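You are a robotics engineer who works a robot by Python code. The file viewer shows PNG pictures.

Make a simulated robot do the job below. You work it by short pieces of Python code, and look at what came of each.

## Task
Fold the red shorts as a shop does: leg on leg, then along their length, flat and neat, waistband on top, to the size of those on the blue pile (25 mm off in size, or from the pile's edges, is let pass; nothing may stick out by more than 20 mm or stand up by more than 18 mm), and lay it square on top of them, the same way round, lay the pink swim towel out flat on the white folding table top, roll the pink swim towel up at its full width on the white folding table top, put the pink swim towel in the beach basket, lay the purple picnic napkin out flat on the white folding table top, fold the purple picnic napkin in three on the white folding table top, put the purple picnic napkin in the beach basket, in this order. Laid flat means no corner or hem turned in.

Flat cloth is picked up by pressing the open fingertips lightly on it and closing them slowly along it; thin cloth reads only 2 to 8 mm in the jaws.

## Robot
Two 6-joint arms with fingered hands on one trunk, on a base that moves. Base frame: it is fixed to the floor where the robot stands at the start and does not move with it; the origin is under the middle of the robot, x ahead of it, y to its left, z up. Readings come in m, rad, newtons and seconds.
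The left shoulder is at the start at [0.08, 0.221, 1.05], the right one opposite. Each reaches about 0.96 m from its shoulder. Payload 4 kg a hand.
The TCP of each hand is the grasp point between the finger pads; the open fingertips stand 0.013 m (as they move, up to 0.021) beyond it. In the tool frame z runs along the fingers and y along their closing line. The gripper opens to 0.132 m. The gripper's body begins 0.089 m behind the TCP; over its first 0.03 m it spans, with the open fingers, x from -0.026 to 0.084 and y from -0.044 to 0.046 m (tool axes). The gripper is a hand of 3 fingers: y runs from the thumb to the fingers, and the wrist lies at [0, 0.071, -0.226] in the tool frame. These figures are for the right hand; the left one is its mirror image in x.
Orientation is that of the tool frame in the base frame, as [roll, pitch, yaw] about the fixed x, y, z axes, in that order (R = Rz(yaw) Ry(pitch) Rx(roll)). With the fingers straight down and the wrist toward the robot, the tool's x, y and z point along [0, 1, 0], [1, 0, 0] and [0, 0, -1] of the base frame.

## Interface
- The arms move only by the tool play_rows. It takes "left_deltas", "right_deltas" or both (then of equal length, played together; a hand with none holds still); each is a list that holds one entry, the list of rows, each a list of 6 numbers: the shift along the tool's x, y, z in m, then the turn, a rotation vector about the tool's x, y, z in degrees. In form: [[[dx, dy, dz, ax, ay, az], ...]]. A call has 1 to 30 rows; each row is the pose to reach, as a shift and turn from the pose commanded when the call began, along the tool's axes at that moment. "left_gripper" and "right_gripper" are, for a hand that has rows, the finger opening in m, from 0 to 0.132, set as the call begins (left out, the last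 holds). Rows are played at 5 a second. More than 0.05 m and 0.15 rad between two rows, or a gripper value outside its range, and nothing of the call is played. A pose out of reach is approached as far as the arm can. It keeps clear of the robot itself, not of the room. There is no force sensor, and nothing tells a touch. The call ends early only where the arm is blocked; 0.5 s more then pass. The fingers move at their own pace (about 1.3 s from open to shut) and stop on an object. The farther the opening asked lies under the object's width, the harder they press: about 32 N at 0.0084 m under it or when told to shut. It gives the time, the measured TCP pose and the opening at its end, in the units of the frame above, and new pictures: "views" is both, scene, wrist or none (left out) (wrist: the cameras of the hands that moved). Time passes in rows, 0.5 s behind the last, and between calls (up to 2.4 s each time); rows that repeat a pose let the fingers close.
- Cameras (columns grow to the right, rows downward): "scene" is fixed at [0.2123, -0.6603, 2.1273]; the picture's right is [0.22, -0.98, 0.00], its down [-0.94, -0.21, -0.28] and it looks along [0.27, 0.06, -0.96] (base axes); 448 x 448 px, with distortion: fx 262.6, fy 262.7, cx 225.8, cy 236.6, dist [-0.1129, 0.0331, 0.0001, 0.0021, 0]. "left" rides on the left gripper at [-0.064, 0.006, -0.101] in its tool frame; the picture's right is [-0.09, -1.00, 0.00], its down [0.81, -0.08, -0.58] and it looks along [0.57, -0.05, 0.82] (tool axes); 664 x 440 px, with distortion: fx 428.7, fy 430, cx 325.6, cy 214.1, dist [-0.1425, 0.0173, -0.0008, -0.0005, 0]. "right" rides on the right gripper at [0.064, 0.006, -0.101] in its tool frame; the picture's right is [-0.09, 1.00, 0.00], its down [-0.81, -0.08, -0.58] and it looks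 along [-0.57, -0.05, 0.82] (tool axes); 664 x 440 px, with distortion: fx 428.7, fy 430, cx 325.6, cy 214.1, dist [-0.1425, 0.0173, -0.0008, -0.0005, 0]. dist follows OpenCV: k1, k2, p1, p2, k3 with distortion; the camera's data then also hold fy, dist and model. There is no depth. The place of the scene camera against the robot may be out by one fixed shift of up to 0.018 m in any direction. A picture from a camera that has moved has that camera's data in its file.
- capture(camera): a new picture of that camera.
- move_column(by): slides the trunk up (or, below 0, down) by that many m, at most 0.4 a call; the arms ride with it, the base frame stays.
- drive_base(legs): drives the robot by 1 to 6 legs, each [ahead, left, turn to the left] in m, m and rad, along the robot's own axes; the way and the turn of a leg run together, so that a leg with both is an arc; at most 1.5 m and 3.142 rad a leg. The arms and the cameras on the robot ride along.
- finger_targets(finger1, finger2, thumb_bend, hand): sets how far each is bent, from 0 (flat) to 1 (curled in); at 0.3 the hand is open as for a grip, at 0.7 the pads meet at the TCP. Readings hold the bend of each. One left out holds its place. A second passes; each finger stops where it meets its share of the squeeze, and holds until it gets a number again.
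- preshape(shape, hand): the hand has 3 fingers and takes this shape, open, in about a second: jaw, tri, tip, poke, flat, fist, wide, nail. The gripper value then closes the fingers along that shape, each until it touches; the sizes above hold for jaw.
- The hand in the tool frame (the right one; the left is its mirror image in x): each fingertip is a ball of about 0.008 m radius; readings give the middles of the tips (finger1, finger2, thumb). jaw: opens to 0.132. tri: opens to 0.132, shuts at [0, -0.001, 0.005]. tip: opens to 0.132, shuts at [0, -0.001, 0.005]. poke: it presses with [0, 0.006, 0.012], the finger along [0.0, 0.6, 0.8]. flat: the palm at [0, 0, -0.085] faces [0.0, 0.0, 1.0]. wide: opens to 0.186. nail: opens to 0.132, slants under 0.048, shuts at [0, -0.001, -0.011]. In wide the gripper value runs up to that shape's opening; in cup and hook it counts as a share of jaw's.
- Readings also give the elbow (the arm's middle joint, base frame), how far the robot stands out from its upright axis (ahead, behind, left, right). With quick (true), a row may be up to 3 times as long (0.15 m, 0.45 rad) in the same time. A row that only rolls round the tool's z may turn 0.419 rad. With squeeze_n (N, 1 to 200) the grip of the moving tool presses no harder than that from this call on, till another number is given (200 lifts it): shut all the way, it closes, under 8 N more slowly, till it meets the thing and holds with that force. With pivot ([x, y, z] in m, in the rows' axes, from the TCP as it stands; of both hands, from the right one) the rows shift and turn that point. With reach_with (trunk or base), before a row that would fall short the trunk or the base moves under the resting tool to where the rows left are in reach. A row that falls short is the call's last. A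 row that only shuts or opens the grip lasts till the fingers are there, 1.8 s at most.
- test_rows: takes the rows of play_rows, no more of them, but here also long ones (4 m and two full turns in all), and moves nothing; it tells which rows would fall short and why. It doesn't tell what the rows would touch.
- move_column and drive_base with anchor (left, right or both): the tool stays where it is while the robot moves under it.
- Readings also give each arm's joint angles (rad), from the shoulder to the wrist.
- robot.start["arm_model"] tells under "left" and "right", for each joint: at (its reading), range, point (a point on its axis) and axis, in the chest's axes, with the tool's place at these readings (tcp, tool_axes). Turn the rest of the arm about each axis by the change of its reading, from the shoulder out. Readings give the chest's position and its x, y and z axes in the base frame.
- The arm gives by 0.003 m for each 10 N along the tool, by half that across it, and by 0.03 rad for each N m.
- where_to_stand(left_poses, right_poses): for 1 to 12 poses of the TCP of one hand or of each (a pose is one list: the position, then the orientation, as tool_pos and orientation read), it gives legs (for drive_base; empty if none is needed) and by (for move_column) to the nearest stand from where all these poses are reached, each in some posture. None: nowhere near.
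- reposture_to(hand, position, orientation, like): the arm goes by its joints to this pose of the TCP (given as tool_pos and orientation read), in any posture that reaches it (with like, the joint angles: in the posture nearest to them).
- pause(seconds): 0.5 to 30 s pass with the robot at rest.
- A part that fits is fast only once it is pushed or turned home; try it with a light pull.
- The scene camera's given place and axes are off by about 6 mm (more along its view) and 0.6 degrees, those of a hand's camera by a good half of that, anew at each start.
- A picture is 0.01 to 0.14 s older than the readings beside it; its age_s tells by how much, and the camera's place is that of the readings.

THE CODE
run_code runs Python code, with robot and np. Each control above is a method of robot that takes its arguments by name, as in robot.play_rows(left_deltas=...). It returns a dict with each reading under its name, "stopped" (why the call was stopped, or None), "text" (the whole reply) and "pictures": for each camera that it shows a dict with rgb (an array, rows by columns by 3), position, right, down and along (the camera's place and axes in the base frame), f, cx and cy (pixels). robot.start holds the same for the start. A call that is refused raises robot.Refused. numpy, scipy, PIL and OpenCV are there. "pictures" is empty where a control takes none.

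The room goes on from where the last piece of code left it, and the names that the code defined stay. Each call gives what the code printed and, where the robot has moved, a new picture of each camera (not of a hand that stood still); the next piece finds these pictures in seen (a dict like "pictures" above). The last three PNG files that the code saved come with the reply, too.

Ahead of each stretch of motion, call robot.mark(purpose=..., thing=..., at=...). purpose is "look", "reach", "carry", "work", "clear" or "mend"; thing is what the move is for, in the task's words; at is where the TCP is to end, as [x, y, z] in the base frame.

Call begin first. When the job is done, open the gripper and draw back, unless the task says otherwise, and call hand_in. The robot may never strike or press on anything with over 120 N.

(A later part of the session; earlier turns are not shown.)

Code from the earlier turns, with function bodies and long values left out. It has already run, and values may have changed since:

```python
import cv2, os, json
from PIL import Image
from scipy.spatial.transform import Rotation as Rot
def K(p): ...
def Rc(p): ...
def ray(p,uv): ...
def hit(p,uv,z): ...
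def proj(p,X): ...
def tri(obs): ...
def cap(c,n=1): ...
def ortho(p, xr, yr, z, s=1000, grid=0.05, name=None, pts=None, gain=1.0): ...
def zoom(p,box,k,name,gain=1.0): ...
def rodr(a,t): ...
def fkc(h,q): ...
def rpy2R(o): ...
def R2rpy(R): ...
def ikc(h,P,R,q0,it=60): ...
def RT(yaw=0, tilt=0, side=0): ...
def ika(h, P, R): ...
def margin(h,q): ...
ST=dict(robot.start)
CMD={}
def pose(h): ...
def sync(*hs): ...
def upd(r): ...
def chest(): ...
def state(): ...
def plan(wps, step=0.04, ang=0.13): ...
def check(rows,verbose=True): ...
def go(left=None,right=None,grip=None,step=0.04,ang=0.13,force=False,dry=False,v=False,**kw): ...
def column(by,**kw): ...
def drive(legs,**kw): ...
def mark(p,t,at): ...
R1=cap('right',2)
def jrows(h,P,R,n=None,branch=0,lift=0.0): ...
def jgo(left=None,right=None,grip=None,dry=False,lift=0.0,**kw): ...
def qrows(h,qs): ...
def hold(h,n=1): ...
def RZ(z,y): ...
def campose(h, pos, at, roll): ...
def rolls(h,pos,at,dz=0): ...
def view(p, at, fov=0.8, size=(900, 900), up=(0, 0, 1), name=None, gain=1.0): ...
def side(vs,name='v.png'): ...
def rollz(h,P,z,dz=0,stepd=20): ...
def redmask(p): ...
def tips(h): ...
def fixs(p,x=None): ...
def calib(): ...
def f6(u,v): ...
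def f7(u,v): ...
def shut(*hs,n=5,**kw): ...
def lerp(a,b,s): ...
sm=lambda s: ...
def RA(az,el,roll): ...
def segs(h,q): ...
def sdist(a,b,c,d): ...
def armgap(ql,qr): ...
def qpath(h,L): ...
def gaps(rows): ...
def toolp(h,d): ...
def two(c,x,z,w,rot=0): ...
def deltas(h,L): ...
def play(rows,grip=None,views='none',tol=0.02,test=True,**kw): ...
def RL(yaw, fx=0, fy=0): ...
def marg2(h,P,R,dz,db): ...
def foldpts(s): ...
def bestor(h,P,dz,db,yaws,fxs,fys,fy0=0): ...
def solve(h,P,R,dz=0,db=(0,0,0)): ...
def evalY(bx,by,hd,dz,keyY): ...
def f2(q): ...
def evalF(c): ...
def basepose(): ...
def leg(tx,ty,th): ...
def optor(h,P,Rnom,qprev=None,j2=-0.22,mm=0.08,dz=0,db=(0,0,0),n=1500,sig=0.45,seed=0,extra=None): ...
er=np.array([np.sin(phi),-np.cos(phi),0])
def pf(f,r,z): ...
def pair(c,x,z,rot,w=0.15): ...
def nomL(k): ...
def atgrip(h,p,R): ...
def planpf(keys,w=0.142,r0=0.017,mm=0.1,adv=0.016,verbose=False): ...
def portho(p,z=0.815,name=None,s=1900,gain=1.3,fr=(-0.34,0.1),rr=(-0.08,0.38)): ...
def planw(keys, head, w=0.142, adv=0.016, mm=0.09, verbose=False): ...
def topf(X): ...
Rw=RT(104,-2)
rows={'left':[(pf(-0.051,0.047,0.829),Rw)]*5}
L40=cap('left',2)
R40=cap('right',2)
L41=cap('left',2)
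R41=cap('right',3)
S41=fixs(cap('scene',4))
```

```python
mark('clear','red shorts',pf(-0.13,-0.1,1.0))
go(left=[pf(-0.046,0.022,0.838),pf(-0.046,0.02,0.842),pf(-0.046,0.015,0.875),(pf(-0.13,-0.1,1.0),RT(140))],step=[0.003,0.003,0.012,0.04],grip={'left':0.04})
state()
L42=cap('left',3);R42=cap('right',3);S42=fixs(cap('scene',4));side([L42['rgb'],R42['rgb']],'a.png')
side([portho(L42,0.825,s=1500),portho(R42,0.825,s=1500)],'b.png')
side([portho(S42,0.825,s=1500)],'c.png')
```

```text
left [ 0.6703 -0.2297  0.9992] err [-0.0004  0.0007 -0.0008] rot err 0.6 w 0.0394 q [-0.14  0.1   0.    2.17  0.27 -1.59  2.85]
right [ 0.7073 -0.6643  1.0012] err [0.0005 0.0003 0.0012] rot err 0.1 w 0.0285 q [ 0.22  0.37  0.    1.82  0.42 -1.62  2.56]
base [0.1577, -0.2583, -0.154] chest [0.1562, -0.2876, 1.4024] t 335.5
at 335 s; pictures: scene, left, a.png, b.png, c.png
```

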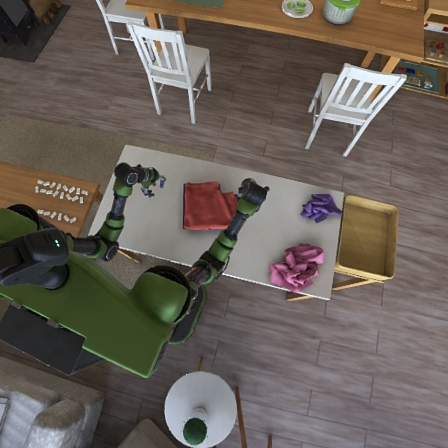

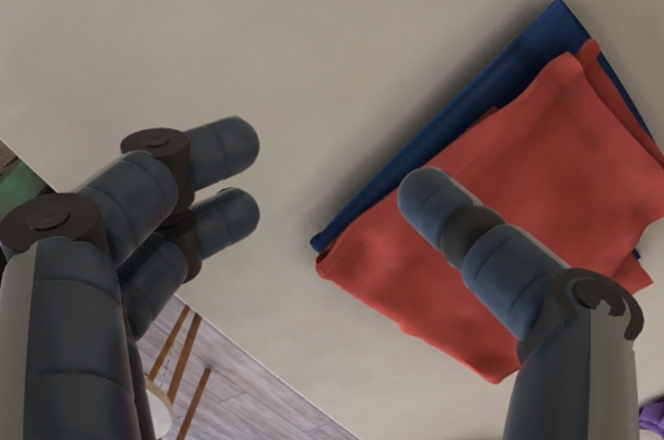

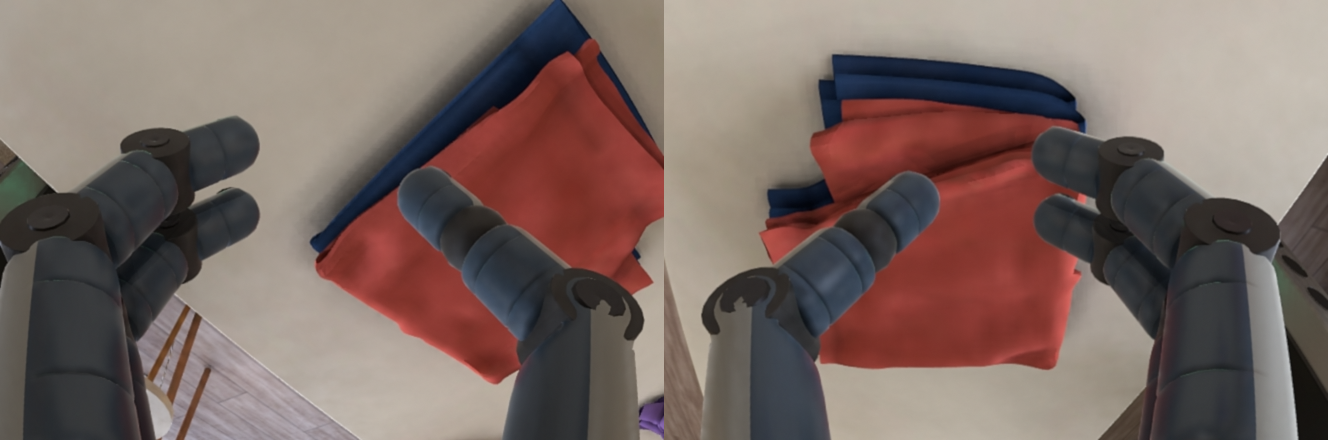

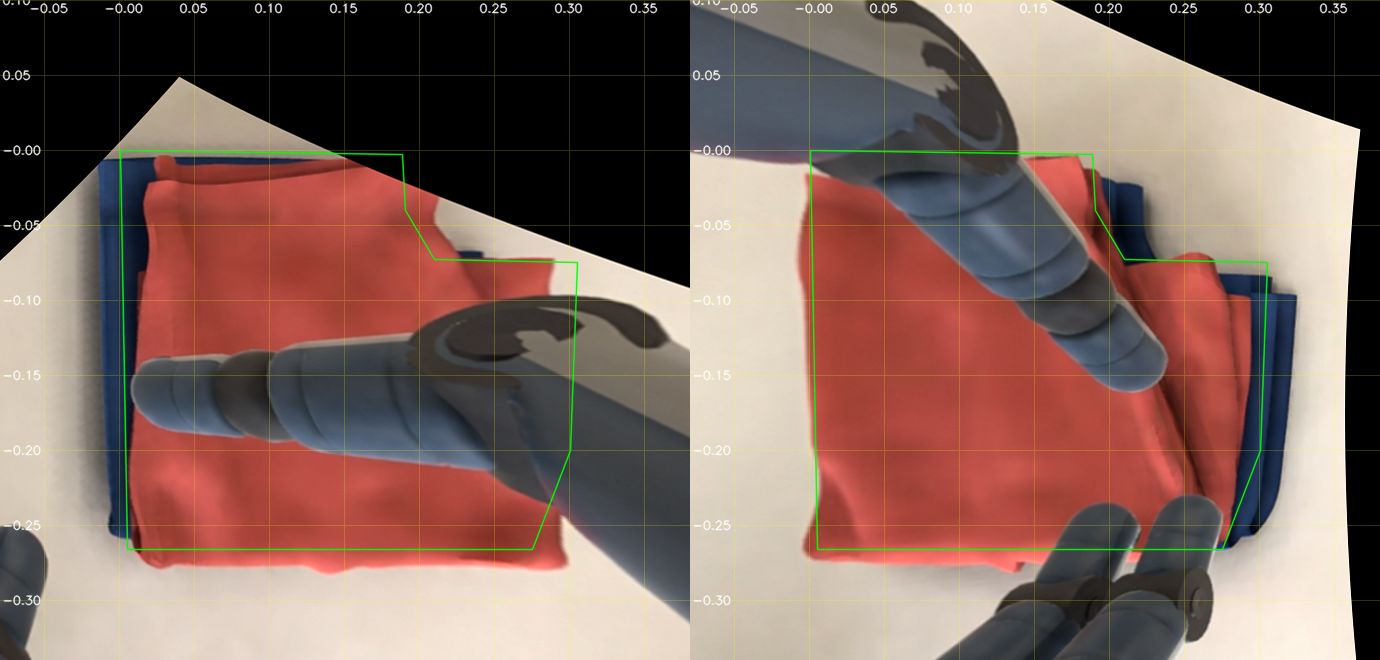

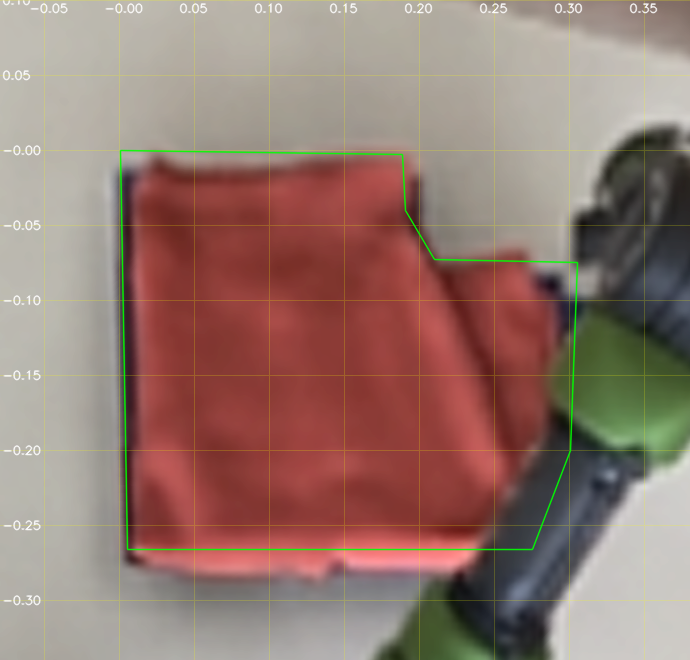

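```python
at=pf(-0.15,0.13,0.83)
for pos in [pf(-0.2,-0.27,0.86),pf(-0.3,-0.22,0.86),pf(-0.38,-0.15,0.86)]:
    print(pos)
    for roll in range(-180,180,20):
        P,R=campose('left',pos,at-[0,0,0.0],roll);q,m=solve('left',P,R)
        if q is not None and m>0.05:
            W=P+R@[0,0.071,-0.226]
            print(' ',roll,P.round(3),'wristz %.2f'%W[2],'m %.2f'%m,q.round(2),'dR %.0f'%np.degrees(Rot.from_matrix(R.T@CMD['left'][1]).magnitude()))
```

```text
[ 0.5616 -0.0824  0.86  ]
  -160 [ 0.607 -0.193  0.848] wristz 0.95 m 0.63 [ 0.2  -0.52  0.    1.9   1.54 -0.39  2.32] dR 68
  -140 [ 0.608 -0.193  0.849] wristz 0.91 m 0.49 [ 0.16 -0.54  0.    1.78  2.37 -0.54  1.29] dR 68
  -120 [ 0.609 -0.193  0.85 ] wristz 0.87 m 0.25 [ 0.15 -0.5   0.    1.6   2.61 -0.9   0.82] dR 72
  -100 [ 0.609 -0.193  0.852] wristz 0.82 m 0.26 [ 0.19 -0.41  0.    1.38  2.61 -1.28  0.55] dR 81
  -80 [ 0.609 -0.193  0.853] wristz 0.78 m 0.35 [ 0.25 -0.27  0.    1.12  2.5  -1.66  0.29] dR 93
  60 [ 0.601 -0.196  0.852] wristz 0.86 m 0.08 [ 0.4   0.22  0.    0.9   0.87 -1.93 -1.89] dR 157
  80 [ 0.601 -0.196  0.85 ] wristz 0.91 m 0.19 [ 0.39  0.12  0.    1.19  0.79 -1.82 -2.01] dR 141
  100 [ 0.601 -0.196  0.849] wristz 0.95 m 0.34 [ 0.37  0.02  0.    1.44  0.72 -1.67 -2.14] dR 125
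  120 [ 0.602 -0.195  0.848] wristz 0.98 m 0.53 [ 0.35 -0.09  0.    1.65  0.66 -1.48 -2.29] dR 110
  140 [ 0.603 -0.195  0.847] wristz 1.00 m 0.53 [ 0.33 -0.21  0.    1.81  0.64 -1.24 -2.47] dR 96
  160 [ 0.605 -0.194  0.847] wristz 1.00 m 0.29 [ 0.29 -0.34  0.    1.92  0.67 -0.94 -2.71] dR 83
[ 0.4767 -0.1551  0.86  ]
  -180 [ 0.55  -0.25   0.846] wristz 0.99 m 0.52 [-0.42 -0.63  0.    2.05 -0.88 -0.52 -1.07] dR 86
  -160 [ 0.551 -0.249  0.847] wristz 0.95 m 0.52 [-0.68 -0.63  0.    1.96 -1.54 -0.74 -0.63] dR 79
  -140 [ 0.552 -0.249  0.848] wristz 0.91 m 0.56 [-0.87 -0.59  0.    1.81 -1.88 -1.01 -0.54] dR 76
  -120 [ 0.553 -0.248  0.85 ] wristz 0.87 m 0.62 [-0.94 -0.53  0.    1.63 -2.17 -1.21 -0.56] dR 77
  -100 [ 0.553 -0.248  0.851] wristz 0.82 m 0.36 [-0.89 -0.46  0.    1.42 -2.5  -1.35 -0.58] dR 83
  -40 [ 0.551 -0.25   0.854] wristz 0.73 m 0.15 [-0.13 -0.18  0.    0.83  2.46 -1.85 -0.75] dR 117
  -20 [ 0.55  -0.251  0.855] wristz 0.73 m 0.05 [ 0.09 -0.09  0.    0.74  2.04 -1.95 -0.99] dR 131
  0 [ 0.549 -0.252  0.855] wristz 0.75 m 0.06 [ 0.22 -0.05  0.    0.78  1.7  -1.95 -1.21] dR 146
  20 [ 0.547 -0.253  0.854] wristz 0.78 m 0.11 [ 0.29 -0.06  0.    0.93  1.45 -1.89 -1.38] dR 162
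  40 [ 0.547 -0.253  0.853] wristz 0.82 m 0.19 [ 0.33 -0.1   0.    1.13  1.24 -1.81 -1.52] dR 177
  60 [ 0.546 -0.253  0.851] wristz 0.86 m 0.30 [ 0.34 -0.16  0.    1.34  1.07 -1.71 -1.64] dR 167
  80 [ 0.546 -0.253  0.85 ] wristz 0.91 m 0.43 [ 0.31 -0.22  0.    1.56  0.91 -1.58 -1.75] dR 151
  100 [ 0.546 -0.253  0.849] wristz 0.95 m 0.60 [ 0.26 -0.3   0.    1.75  0.75 -1.41 -1.86] dR 136
  120 [ 0.547 -0.252  0.847] wristz 0.98 m 0.65 [ 0.18 -0.4   0.    1.91  0.59 -1.18 -1.93] dR 122
  140 [ 0.548 -0.252  0.847] wristz 1.00 m 0.54 [ 0.04 -0.49  0.    2.02  0.37 -0.9  -1.94] dR 108
  160 [ 0.549 -0.251  0.846] wristz 1.00 m 0.49 [-0.16 -0.58  0.    2.07 -0.04 -0.61 -1.72] dR 96
[ 0.416  -0.2424  0.86  ]
  -180 [ 0.513 -0.313  0.846] wristz 0.99 m 0.59 [-1.1  -0.48  0.    1.98 -1.11 -1.39 -0.54] dR 99
  -160 [ 0.514 -0.312  0.847] wristz 0.96 m 0.43 [-1.24 -0.4   0.    1.84 -1.36 -1.58 -0.64] dR 91
  -140 [ 0.515 -0.311  0.848] wristz 0.91 m 0.32 [-1.33 -0.33  0.    1.67 -1.59 -1.69 -0.78] dR 86
  -120 [ 0.515 -0.311  0.849] wristz 0.87 m 0.26 [-1.36 -0.27  0.    1.47 -1.83 -1.75 -0.92] dR 85
  -100 [ 0.515 -0.311  0.851] wristz 0.82 m 0.24 [-1.36 -0.21  0.    1.26 -2.07 -1.77 -1.05] dR 88
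  -80 [ 0.515 -0.311  0.852] wristz 0.78 m 0.25 [-1.3  -0.17  0.    1.07 -2.33 -1.76 -1.17] dR 94
  -60 [ 0.514 -0.312  0.853] wristz 0.75 m 0.23 [-1.18 -0.15  0.    0.9  -2.64 -1.72 -1.29] dR 103
  0 [ 0.512 -0.315  0.854] wristz 0.75 m 0.52 [-0.37 -0.24  0.    0.96  2.34 -1.43 -1.46] dR 139
  20 [ 0.511 -0.316  0.853] wristz 0.78 m 0.65 [-0.14 -0.3   0.    1.14  1.92 -1.36 -1.45] dR 154
  40 [ 0.51  -0.317  0.852] wristz 0.82 m 0.72 [-0.01 -0.36  0.    1.35  1.58 -1.29 -1.46] dR 168
  60 [ 0.51  -0.317  0.851] wristz 0.86 m 0.74 [ 0.03 -0.42  0.    1.55  1.28 -1.2  -1.47] dR 177
  80 [ 0.51  -0.317  0.849] wristz 0.91 m 0.68 [-0.01 -0.48  0.    1.74  0.99 -1.07 -1.45] dR 162
  100 [ 0.51  -0.317  0.848] wristz 0.95 m 0.62 [-0.14 -0.53  0.    1.9   0.65 -0.91 -1.34] dR 148
  120 [ 0.511 -0.316  0.847] wristz 0.99 m 0.55 [-0.35 -0.57  0.    2.02  0.16 -0.81 -1.06] dR 134
  140 [ 0.511 -0.315  0.846] wristz 1.00 m 0.49 [-0.62 -0.58  0.    2.07 -0.4  -0.89 -0.7 ] dR 121
  160 [ 0.512 -0.314  0.846] wristz 1.00 m 0.51 [-0.89 -0.54  0.    2.06 -0.82 -1.13 -0.53] dR 109
at 335 s; pictures: none, as the robot has not moved
```

```python
best=[]
for f in (0.0,-0.06,-0.12):
  for r in (-0.25,-0.3):
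    pos=pf(f,r,0.865)
    for roll in (-170,-160,-150,-140):
        P,R=campose('left',pos,pf(-0.15,0.13,0.79),roll);q,m=solve('left',P,R)
        if q is not None and m>0.15:
            best.append((np.abs(q-np.array(ST['left_joint angles'])).sum(),f,r,roll,P.round(3),q.round(2),round(m,2)))
for b in sorted(best,key=lambda b:b[0])[:10]: print(b)
```

```text
(np.float64(2.785691534361876), -0.06, -0.25, -170, array([ 0.706, -0.186,  0.839]), array([ 0.29, -0.08,  0.  ,  1.63,  1.08, -0.9 ,  2.7 ]), np.float64(0.3))
(np.float64(2.9307854073237065), 0.0, -0.25, -170, array([ 0.747, -0.171,  0.839]), array([ 0.34,  0.11,  0.  ,  1.42,  1.15, -1.06,  2.57]), np.float64(0.43))
(np.float64(2.952859048729488), -0.06, -0.3, -170, array([ 0.697, -0.138,  0.841]), array([ 0.44, -0.09,  0.  ,  1.63,  1.13, -1.01,  2.64]), np.float64(0.36))
(np.float64(2.95917338543254), -0.12, -0.3, -170, array([ 0.655, -0.15 ,  0.841]), array([ 0.41, -0.27,  0.  ,  1.8 ,  1.08, -0.85,  2.72]), np.float64(0.28))
(np.float64(3.026685447267215), 0.0, -0.3, -170, array([ 0.74 , -0.123,  0.842]), array([ 0.45,  0.1 ,  0.  ,  1.42,  1.18, -1.13,  2.54]), np.float64(0.46))
(np.float64(3.382357378919642), -0.06, -0.25, -160, array([ 0.706, -0.186,  0.839]), array([ 0.31, -0.12,  0.  ,  1.62,  1.28, -0.86,  2.42]), np.float64(0.58))
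(np.float64(3.404698048771019), 0.0, -0.25, -160, array([ 0.748, -0.171,  0.84 ]), array([ 0.36,  0.07,  0.  ,  1.41,  1.33, -1.04,  2.33]), np.float64(0.67))
(np.float64(3.4088811804448347), -0.12, -0.25, -160, array([ 0.666, -0.198,  0.838]), array([ 0.23, -0.29,  0.  ,  1.78,  1.23, -0.63,  2.5 ]), np.float64(0.5))
(np.float64(3.486737810021166), 0.0, -0.3, -160, array([ 0.74 , -0.123,  0.842]), array([ 0.48,  0.07,  0.  ,  1.41,  1.34, -1.12,  2.31]), np.float64(0.69))
(np.float64(3.4991449800318977), -0.06, -0.3, -160, array([ 0.697, -0.138,  0.841]), array([ 0.46, -0.12,  0.  ,  1.62,  1.32, -0.98,  2.37]), np.float64(0.63))
at 335 s; pictures: none, as the robot has not moved
```

```python
P,R=campose('left',pf(-0.06,-0.27,0.872),pf(-0.15,0.13,0.79),-170)
print(P,[ (P+R@np.array(t)).round(3) for t in ([0.012,0.074,0.005],[0,-0.075,0.004],[-0.084,0,-0.089])])
mark('look','red shorts',P)
jgo(left=(P,R),grip={'left':0.132})
state()
L43=cap('left',4)
v=view(L43,pf(-0.15,0.13,0.83),fov=0.2,size=(1400,560),gain=1.3)
im=v['rgb'].copy()
for z,c in ((0.781,(255,255,0)),(0.812,(0,255,255)),(0.83,(0,255,0)),(0.84,(255,255,255))):
    pts=proj(v,np.array([pf(f,r,z) for f,r in [(-0.011,0),(-0.278,0),(-0.278,0.275)]]))
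    cv2.polylines(im,[pts.astype(np.int32)],False,c,1,cv2.LINE_AA)
Image.fromarray(np.vstack([v['rgb'],im])).save('a.png')
```

```text
[ 0.7022 -0.166   0.8446] [array([ 0.628, -0.172,  0.832]), array([ 0.775, -0.175,  0.859]), array([ 0.71 , -0.044,  0.853])]
left [ 0.702  -0.1651  0.8441] err [-0.0002  0.0009 -0.0005] rot err 0.5 w 0.1317 q [ 0.35 -0.09  0.    1.65  1.09 -0.94  2.68]
right [ 0.7072 -0.6644  1.0012] err [0.0004 0.0002 0.0012] rot err 0.2 w 0.0285 q [ 0.22  0.37  0.    1.82  0.42 -1.62  2.56]
base [0.1577, -0.2584, -0.154] chest [0.1561, -0.2872, 1.4024] t 338.1
at 338 s; pictures: scene, left, a.png
```

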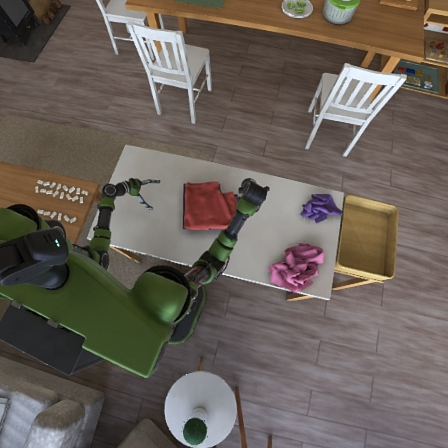

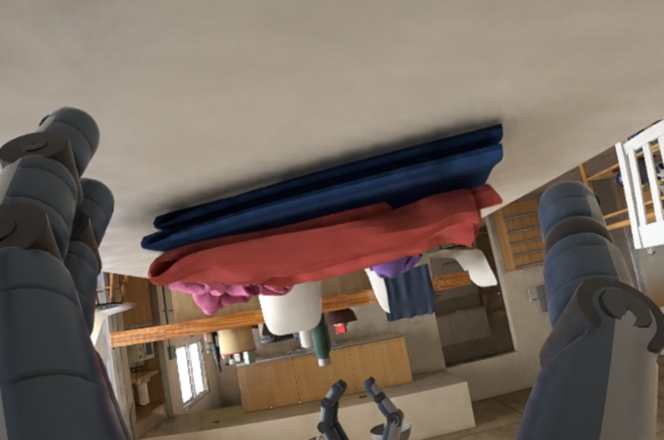

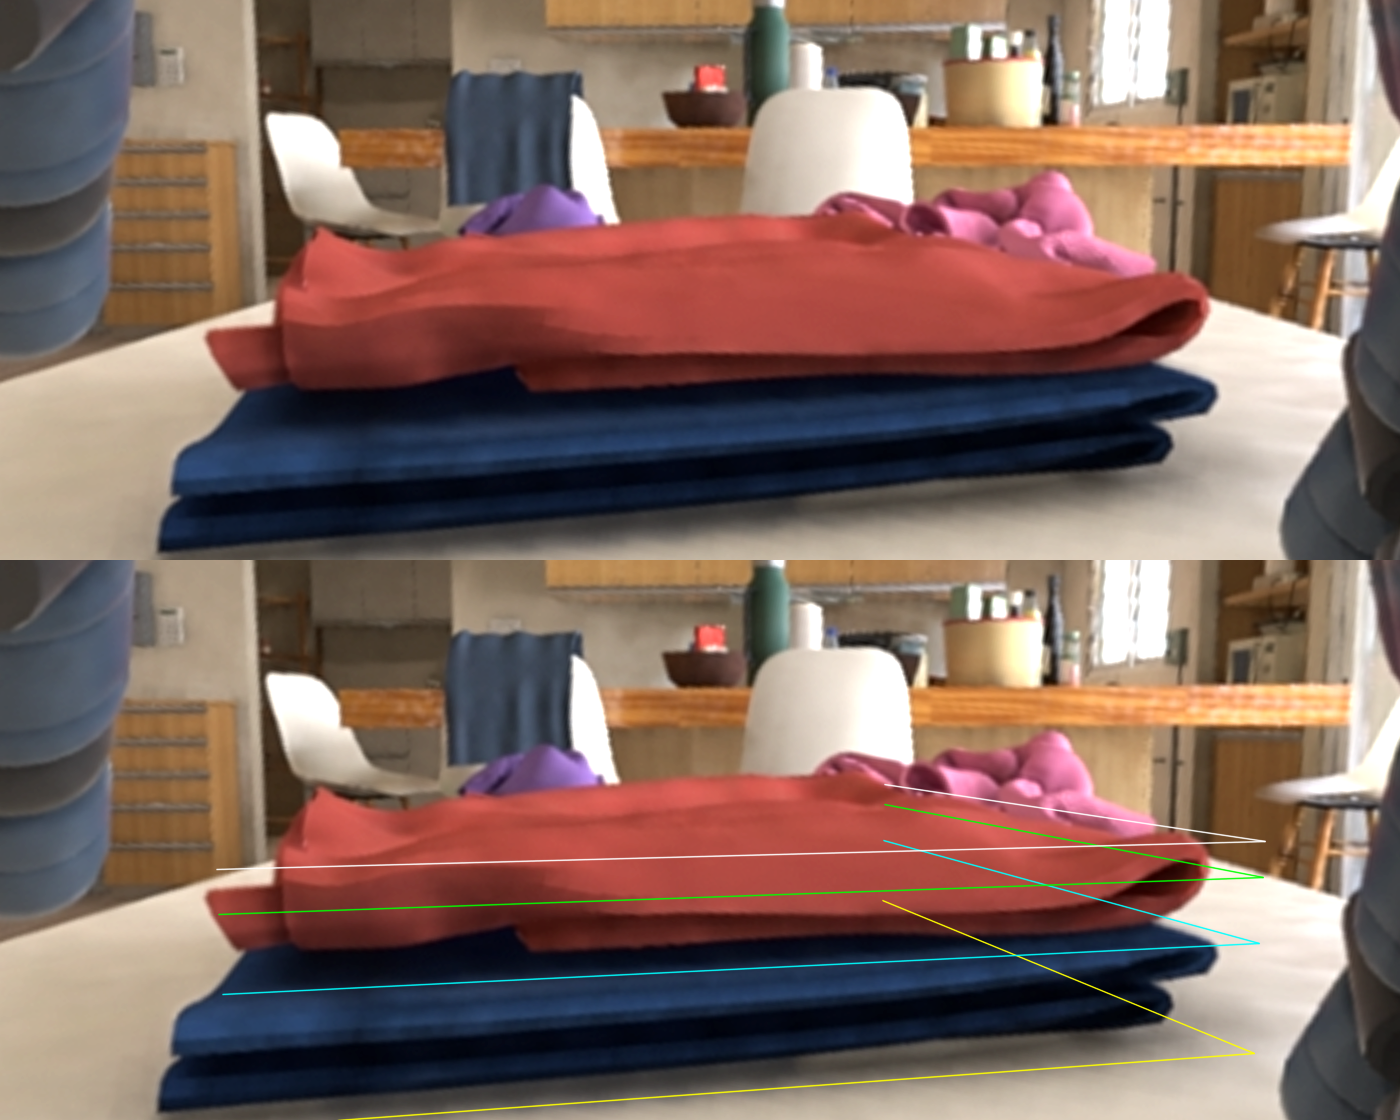

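```python
v43=v
zoom(R42,(70,80,330,300),4,'b.png',1.3)
for nm,obs in {'waistR':[(v43,(320,231)),(R42,(96,232))],'foldR':[(v43,(850,212)),(L42,(495,383))],'waistL lower':[(v43,(208,332)),(L42,(593,39))],'waistL top':[(v43,(283,288)),(L42,(567,52))],'hemL':[(v43,(530,391)),(L42,(492,107))],'blueFL':[(v43,(175,470)),(L42,(559,0))]}.items():
    t=tri(obs);X=t[0] if isinstance(t,tuple) else t
    print(nm,np.round(topf(X),4),t[1] if isinstance(t,tuple) else '')
# silhouette heights if at given r
for u,w in [(320,231),(400,250),(500,235),(600,226),(700,215),(800,216),(850,211),(950,238),(1050,265),(1180,272)]:
    o=v43['position'];d=ray(v43,(u,w));d=d[1] if isinstance(d,tuple) else np.array(d).ravel()
    out=[]
    for r in (0.02,0.1,0.18,0.22,0.26):
        s=(r-topf(o)[1])/(d@er);X=topf(o+s*d);out.append('r%.2f f%.3f z%.3f'%(r,X[0],X[2]))
    print(u,out)
```

```text
waistR [-0.0166  0.193   0.8445] [array([4. , 2.7]), array([-2.2,  0.9])]
foldR [-0.2572  0.2594  0.8477] [array([ 6.9, -0.8]), array([ 2.9, -1.3])]
waistL lower [-0.0057  0.0212  0.832 ] [array([2.7, 0.3]), array([ 0.8, -0.7])]
waistL top [-0.0253  0.0086  0.8434] [array([6. , 0.6]), array([ 1.7, -1.6])]
hemL [-0.0818  0.0184  0.8149] [array([4. , 0.1]), array([ 1.2, -0.9])]
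blueFL [-0.0019 -0.0027  0.805 ] [array([2.4, 0.2]), array([ 0.6, -0.6])]
320 ['r0.02 f-0.032 z0.856', 'r0.10 f-0.024 z0.851', 'r0.18 f-0.016 z0.846', 'r0.22 f-0.013 z0.844', 'r0.26 f-0.009 z0.842']
400 ['r0.02 f-0.050 z0.851', 'r0.10 f-0.048 z0.845', 'r0.18 f-0.045 z0.839', 'r0.22 f-0.044 z0.836', 'r0.26 f-0.043 z0.833']
500 ['r0.02 f-0.074 z0.854', 'r0.10 f-0.078 z0.849', 'r0.18 f-0.082 z0.844', 'r0.22 f-0.085 z0.841', 'r0.26 f-0.086 z0.839']
600 ['r0.02 f-0.099 z0.856', 'r0.10 f-0.110 z0.852', 'r0.18 f-0.121 z0.847', 'r0.22 f-0.127 z0.844', 'r0.26 f-0.132 z0.842']
700 ['r0.02 f-0.125 z0.859', 'r0.10 f-0.143 z0.855', 'r0.18 f-0.161 z0.851', 'r0.22 f-0.170 z0.849', 'r0.26 f-0.179 z0.847']
800 ['r0.02 f-0.152 z0.858', 'r0.10 f-0.177 z0.854', 'r0.18 f-0.203 z0.850', 'r0.22 f-0.216 z0.848', 'r0.26 f-0.229 z0.846']
850 ['r0.02 f-0.166 z0.859', 'r0.10 f-0.195 z0.856', 'r0.18 f-0.225 z0.852', 'r0.22 f-0.239 z0.850', 'r0.26 f-0.254 z0.848']
950 ['r0.02 f-0.195 z0.852', 'r0.10 f-0.232 z0.846', 'r0.18 f-0.269 z0.840', 'r0.22 f-0.288 z0.837', 'r0.26 f-0.306 z0.834']
1050 ['r0.02 f-0.225 z0.844', 'r0.10 f-0.270 z0.836', 'r0.18 f-0.316 z0.828', 'r0.22 f-0.339 z0.823', 'r0.26 f-0.361 z0.819']
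1180 ['r0.02 f-0.266 z0.841', 'r0.10 f-0.323 z0.832', 'r0.18 f-0.379 z0.823', 'r0.22 f-0.408 z0.819', 'r0.26 f-0.436 z0.814']
at 338 s; pictures: b.png
```

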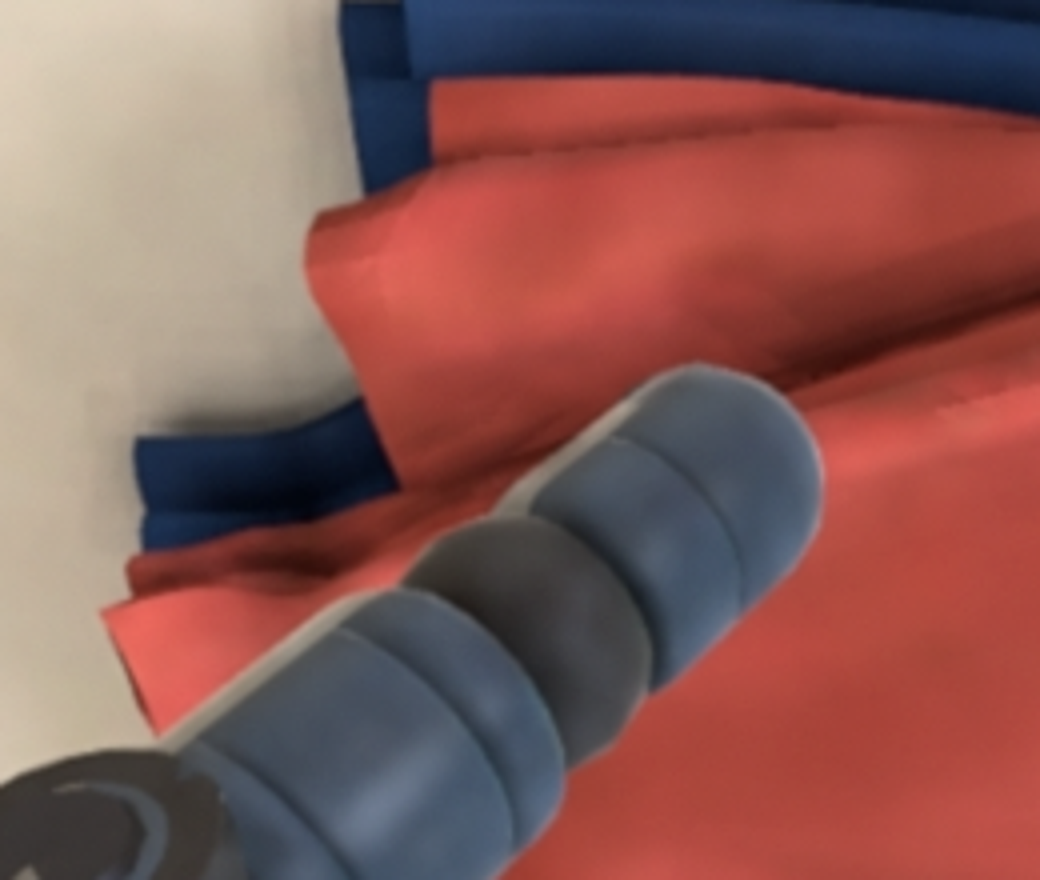

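```python
def sideview(name='a.png',prev=None):
    p=cap('left',4);v=view(p,pf(-0.15,0.13,0.83),fov=0.13,size=(1400,364),gain=1.3)
    ims=[v['rgb']] if prev is None else [prev['rgb'],v['rgb']]
    Image.fromarray(np.vstack(ims)).save(name);return v
v0=view(L43,pf(-0.15,0.13,0.83),fov=0.13,size=(1400,364),gain=1.3)
Rp=RT(-156,2)
A=lambda dr,z: pf(-0.078,0.172+dr,z)
print(solve('right',A(0,0.836),Rp))
mark('work','red shorts',A(0.008,0.838))
go(right=[(A(0,0.89),Rp),A(0,0.838),A(0.008,0.838)],step=[0.04,0.012,0.004],grip={'right':0.075},v=True)
state();print([np.round(topf(t),3) for t in tips('right')])
v1=sideview('a.png',v0)
```

```text
(array([-0.1575,  0.4147,  0.    ,  1.2587,  0.2689, -1.0682,  2.666 ]), np.float64(0.3360111723555299))
chk right n 13 margin 0.29 elbowz 1.06 jump 0.10 qend [-0.14  0.42  0.    1.26  0.28 -1.08  2.65]  []
left [ 0.702  -0.1651  0.844 ] err [-0.0002  0.0009 -0.0006] rot err 0.5 w 0.1317 q [ 0.35 -0.09  0.    1.66  1.09 -0.94  2.68]
right [ 0.79   -0.489   0.8381] err [0.0011 0.0005 0.0001] rot err 0.2 w 0.0746 q [-0.15  0.42  0.    1.25  0.27 -1.07  2.66]
base [0.1577, -0.2583, -0.154] chest [0.1571, -0.2859, 1.4012] t 341.3
[array([-0.12 ,  0.199,  0.835]), array([-0.123,  0.175,  0.834]), array([-0.031,  0.172,  0.833])]
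at 341 s; pictures: scene, right, a.png
```

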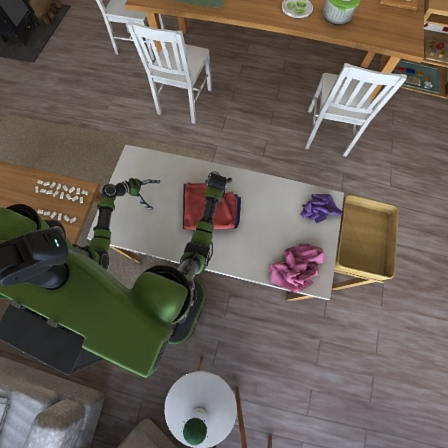

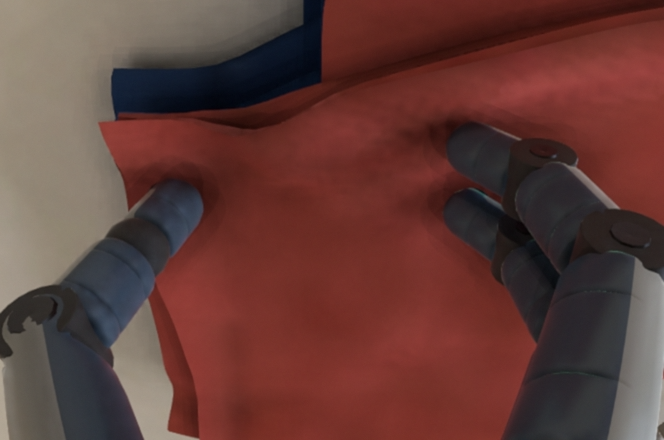

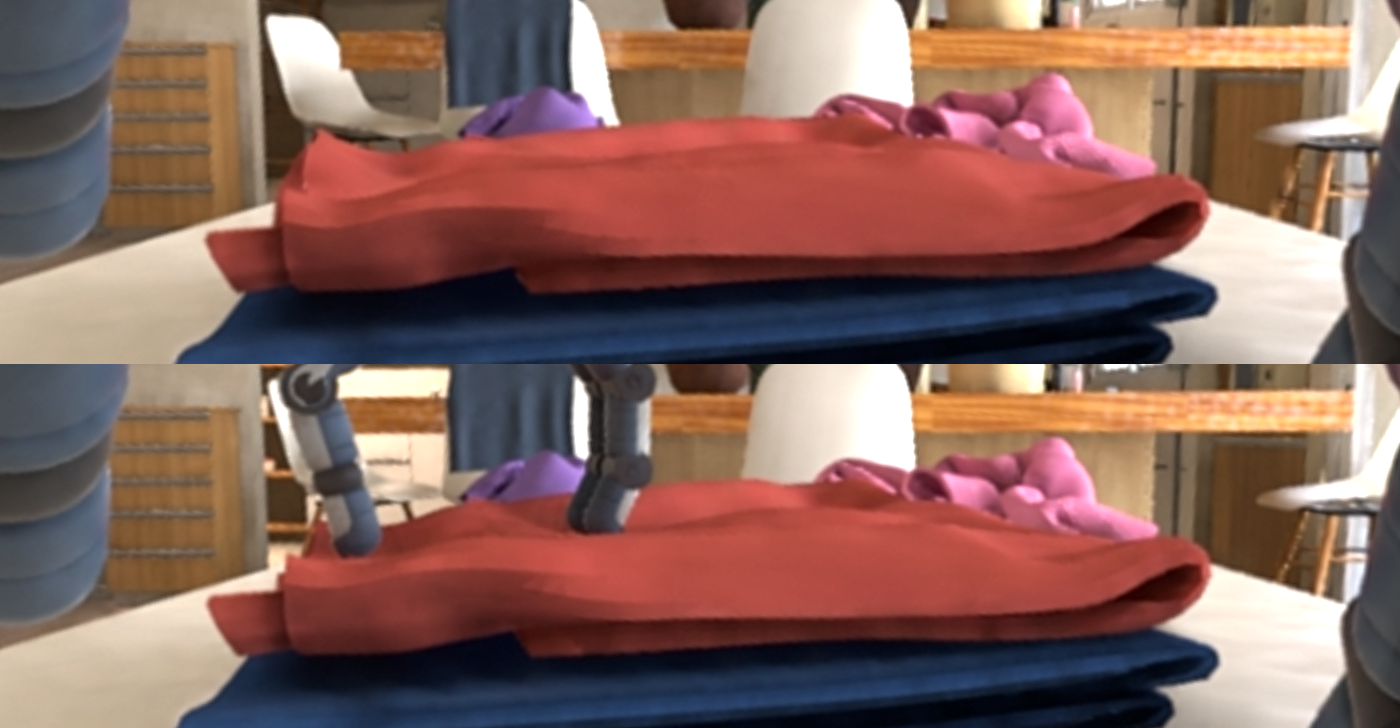

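```python
tp=tips('right');print([proj(v1,t-[0,0,0.008]).round(0) for t in tp])
B=lambda dr,z: pf(-0.205,0.228+dr,z)
Rp=RT(-150,-1)
mark('work','red shorts',B(0.006,0.84))
go(right=[A(0.009,0.87),(B(0,0.872),Rp),B(0,0.840),B(0.006,0.840)],step=[0.012,0.04,0.012,0.004],grip={'right':0.075})
state();print([np.round(topf(t),3) for t in tips('right')])
v2=sideview('a.png',v1)
tp=tips('right');print([proj(v2,t-[0,0,0.008]).round(0) for t in tp])
```

```text
[array([591., 174.]), array([608., 181.]), array([362., 192.])]
left [ 0.702  -0.1651  0.844 ] err [-0.0002  0.0009 -0.0006] rot err 0.5 w 0.1317 q [ 0.35 -0.09  0.    1.65  1.09 -0.94  2.68]
right [ 0.6793 -0.5734  0.8417] err [ 0.0006 -0.0008  0.0017] rot err 0.4 w 0.0757 q [ 0.08  0.12  0.    1.67  0.48 -1.26  2.35]
base [0.1577, -0.2583, -0.154] chest [0.1566, -0.2862, 1.4011] t 344.3
[array([-0.245,  0.259,  0.836]), array([-0.251,  0.236,  0.835]), array([-0.159,  0.222,  0.839])]
[array([833., 154.]), array([862., 159.]), array([673., 158.])]
at 344 s; pictures: scene, right, a.png
```

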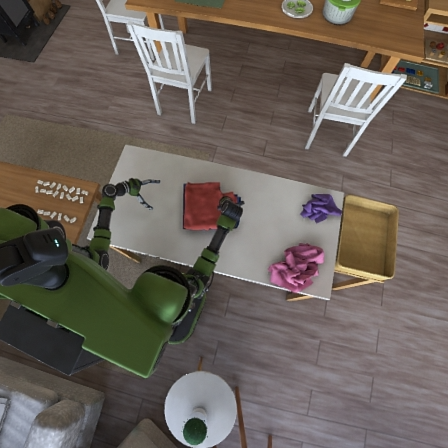

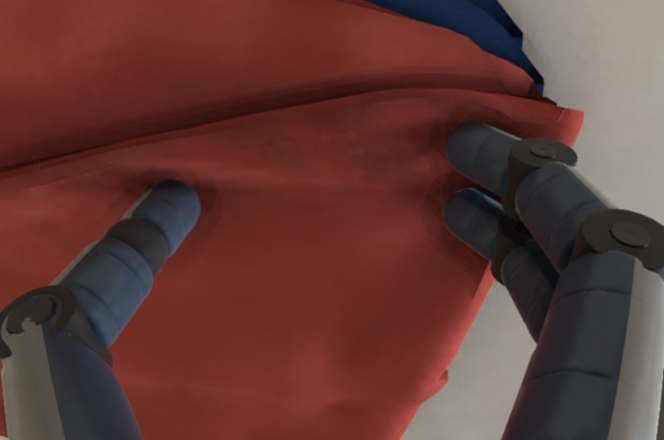

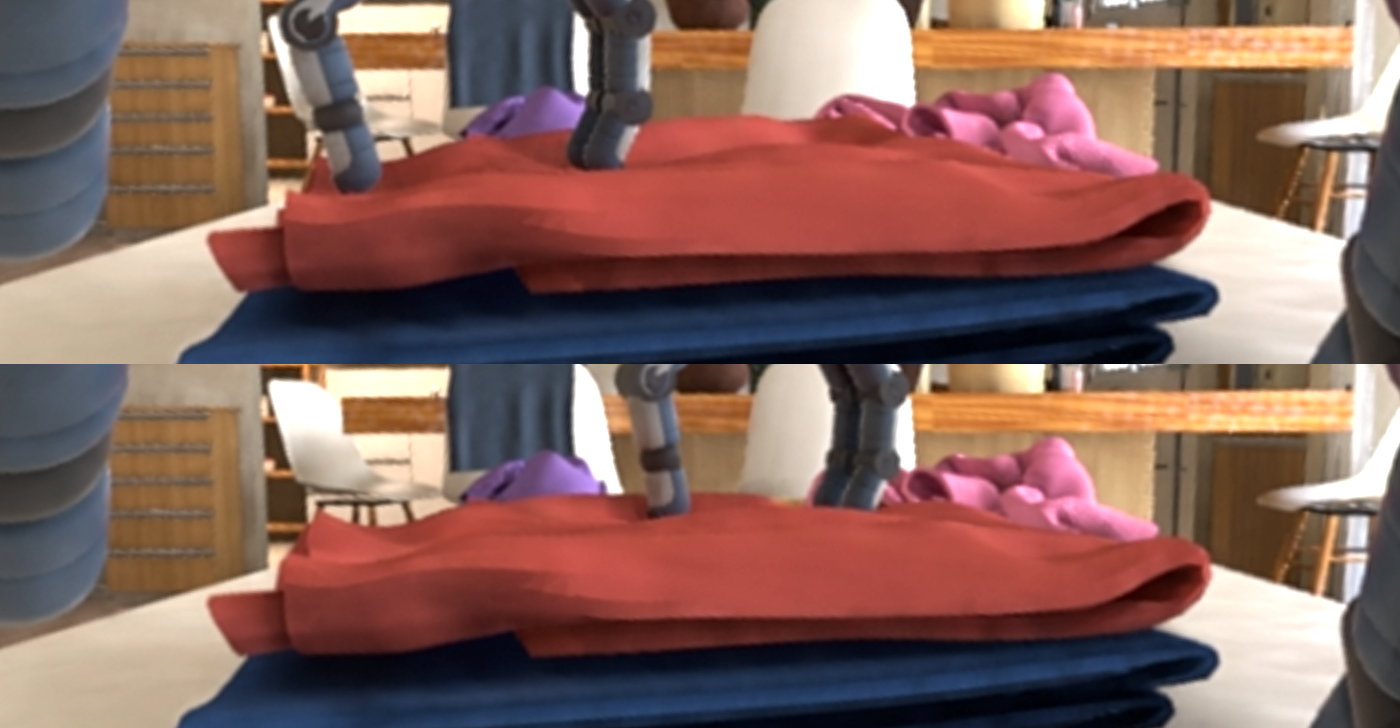

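```python
mark('clear','red shorts',pf(-0.2,0.37,1.0))
go(right=[B(0.007,0.872),(pf(-0.2,0.37,1.0),RT(-160))],step=[0.01,0.04],grip={'right':0.075})
state()
v3=sideview('a.png',v0)
R44=cap('right',3);S44=fixs(cap('scene',4))
side([portho(R44,0.828,s=1500),portho(S44,0.828,s=1500)],'b.png')
def silh(v,us,rs):
    im=v['rgb'].astype(int);m=(im[...,0]>1.9*im[...,1])&(im[...,0]>1.9*im[...,2])&(im[...,0]>110)&(im[...,2]<im[...,1]+12)
    for u,r in zip(us,rs):
        w=np.where(m[:,u])[0];w=[a for a in w if m[a:a+8,u].all()][0]
        o=v['position'];d=ray(v,[(u,w)])[0];s=(r-topf(o)[1])/(d@er);print(u,w,topf(o+s*d).round(3))
silh(v3,[322,400,500,600,700,760,850,950,1050,1180],[0.19,0.19,0.21,0.22,0.24,0.25,0.26,0.14,0.06,0.02])
```

```text
left [ 0.7019 -0.1651  0.8441] err [-0.0003  0.0009 -0.0005] rot err 0.5 w 0.1317 q [ 0.35 -0.09  0.    1.65  1.09 -0.94  2.68]
right [ 0.7176 -0.7029  1.0013] err [0.0011 0.0005 0.0013] rot err 0.3 w 0.077 q [ 0.29  0.43  0.    1.73  0.46 -1.62  2.49]
base [0.1577, -0.2584, -0.154] chest [0.1554, -0.2871, 1.4025] t 346.7
322 150 [-0.016  0.19   0.839]
400 162 [-0.044  0.19   0.834]
500 138 [-0.084  0.21   0.841]
600 129 [-0.127  0.22   0.844]
700 123 [-0.175  0.24   0.845]
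760 126 [-0.206  0.25   0.843]
850 118 [-0.254  0.26   0.845]
950 136 [-0.25   0.14   0.844]
1050 164 [-0.248  0.06   0.841]
1180 175 [-0.266  0.02   0.841]
at 347 s; pictures: scene, right, a.png, b.png
```

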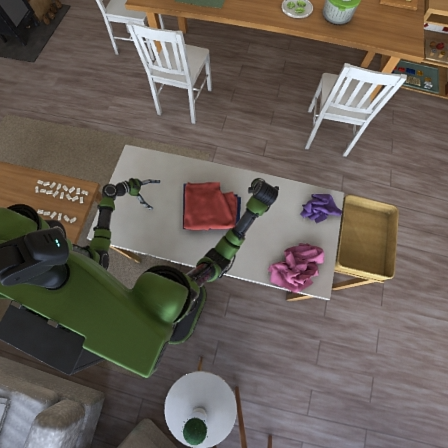

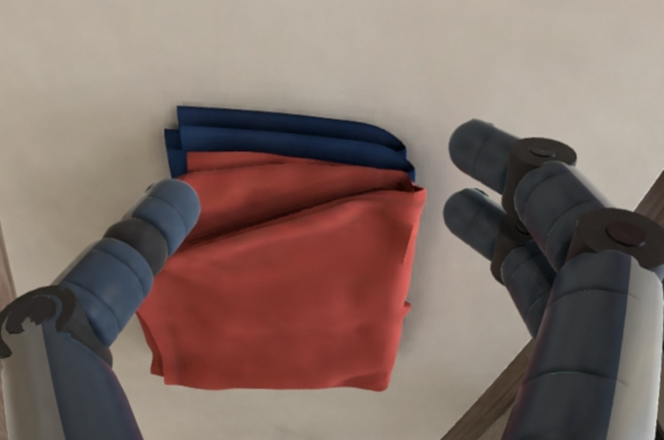

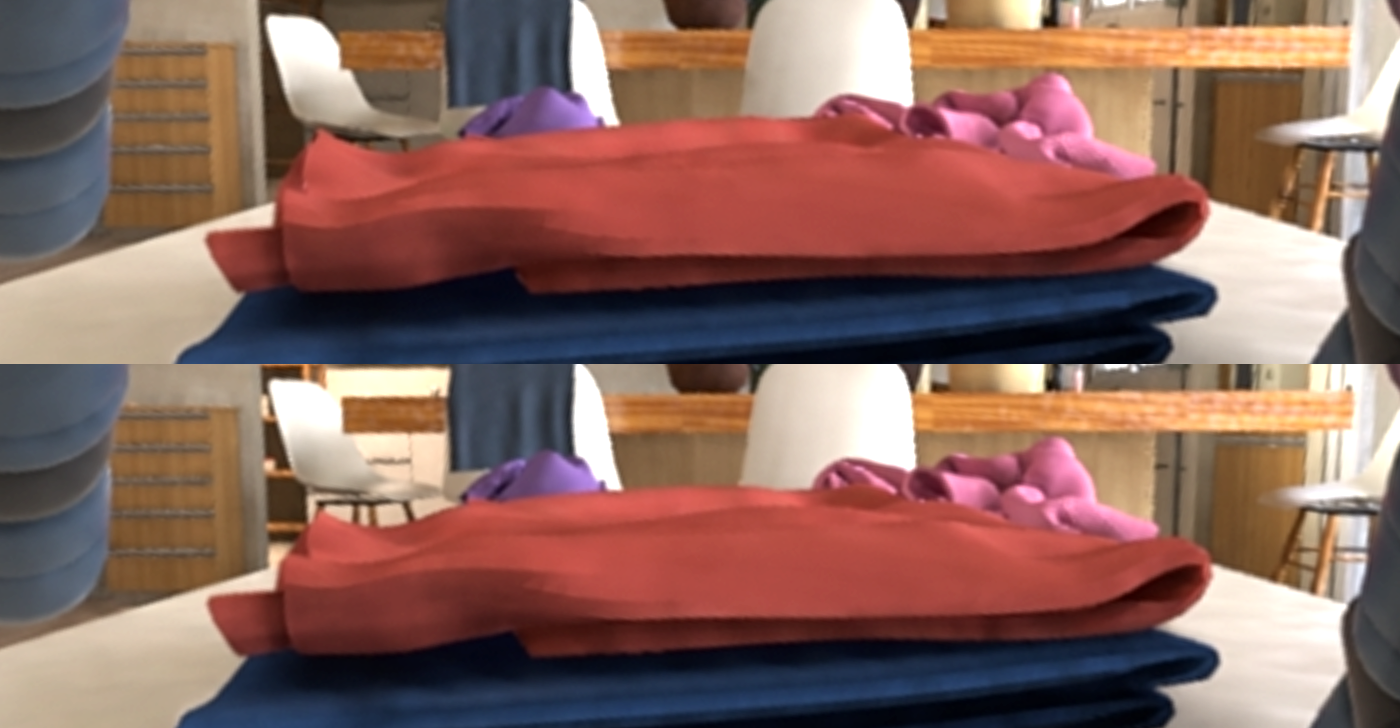

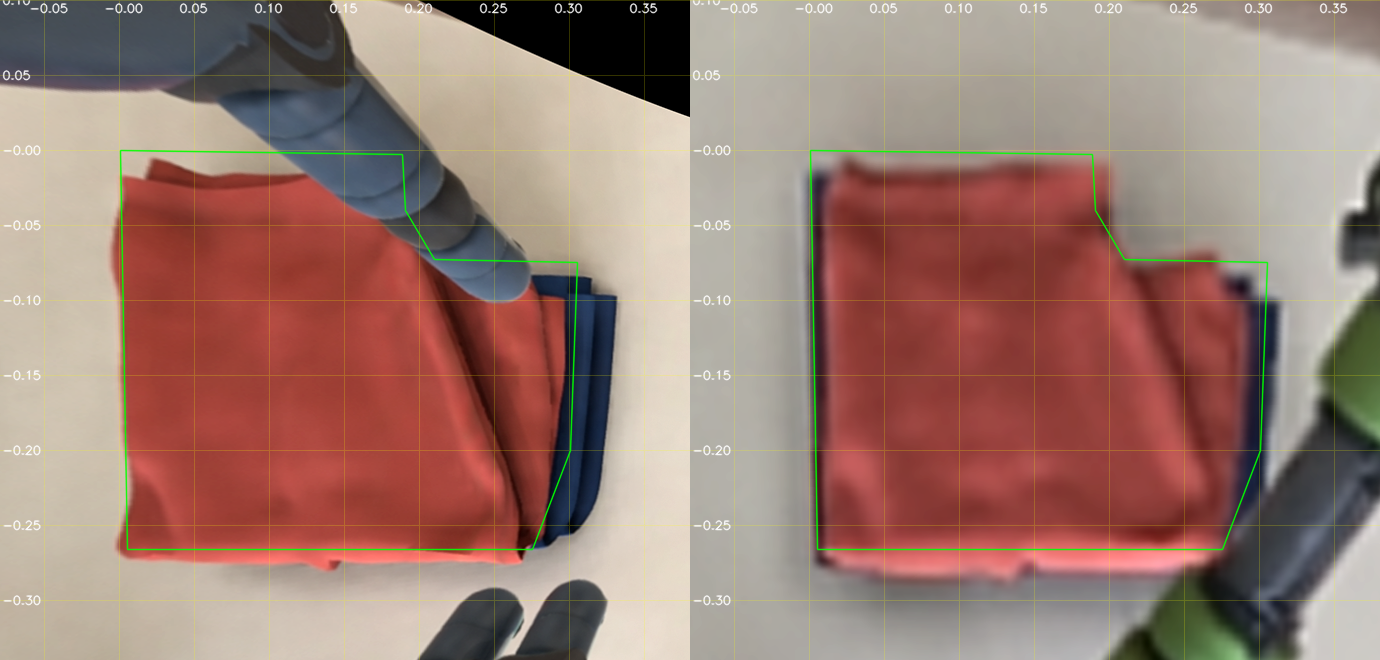

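```python
Image.fromarray(R1['rgb']).save('a.png')
ortho(R1,(0.33,0.72),(-1.2,-0.78),0.83,s=2300,name='b.png',gain=1.1)
S45=fixs(cap('scene',8))
ortho(S45,(0.3,1.05),(-1.6,-0.6),0.81,s=1300,name='c.png',gain=1.1)
print(R1['position'])
```

```text
[ 0.2339 -0.283   1.5464]
at 347 s; pictures: a.png, b.png, c.png
```

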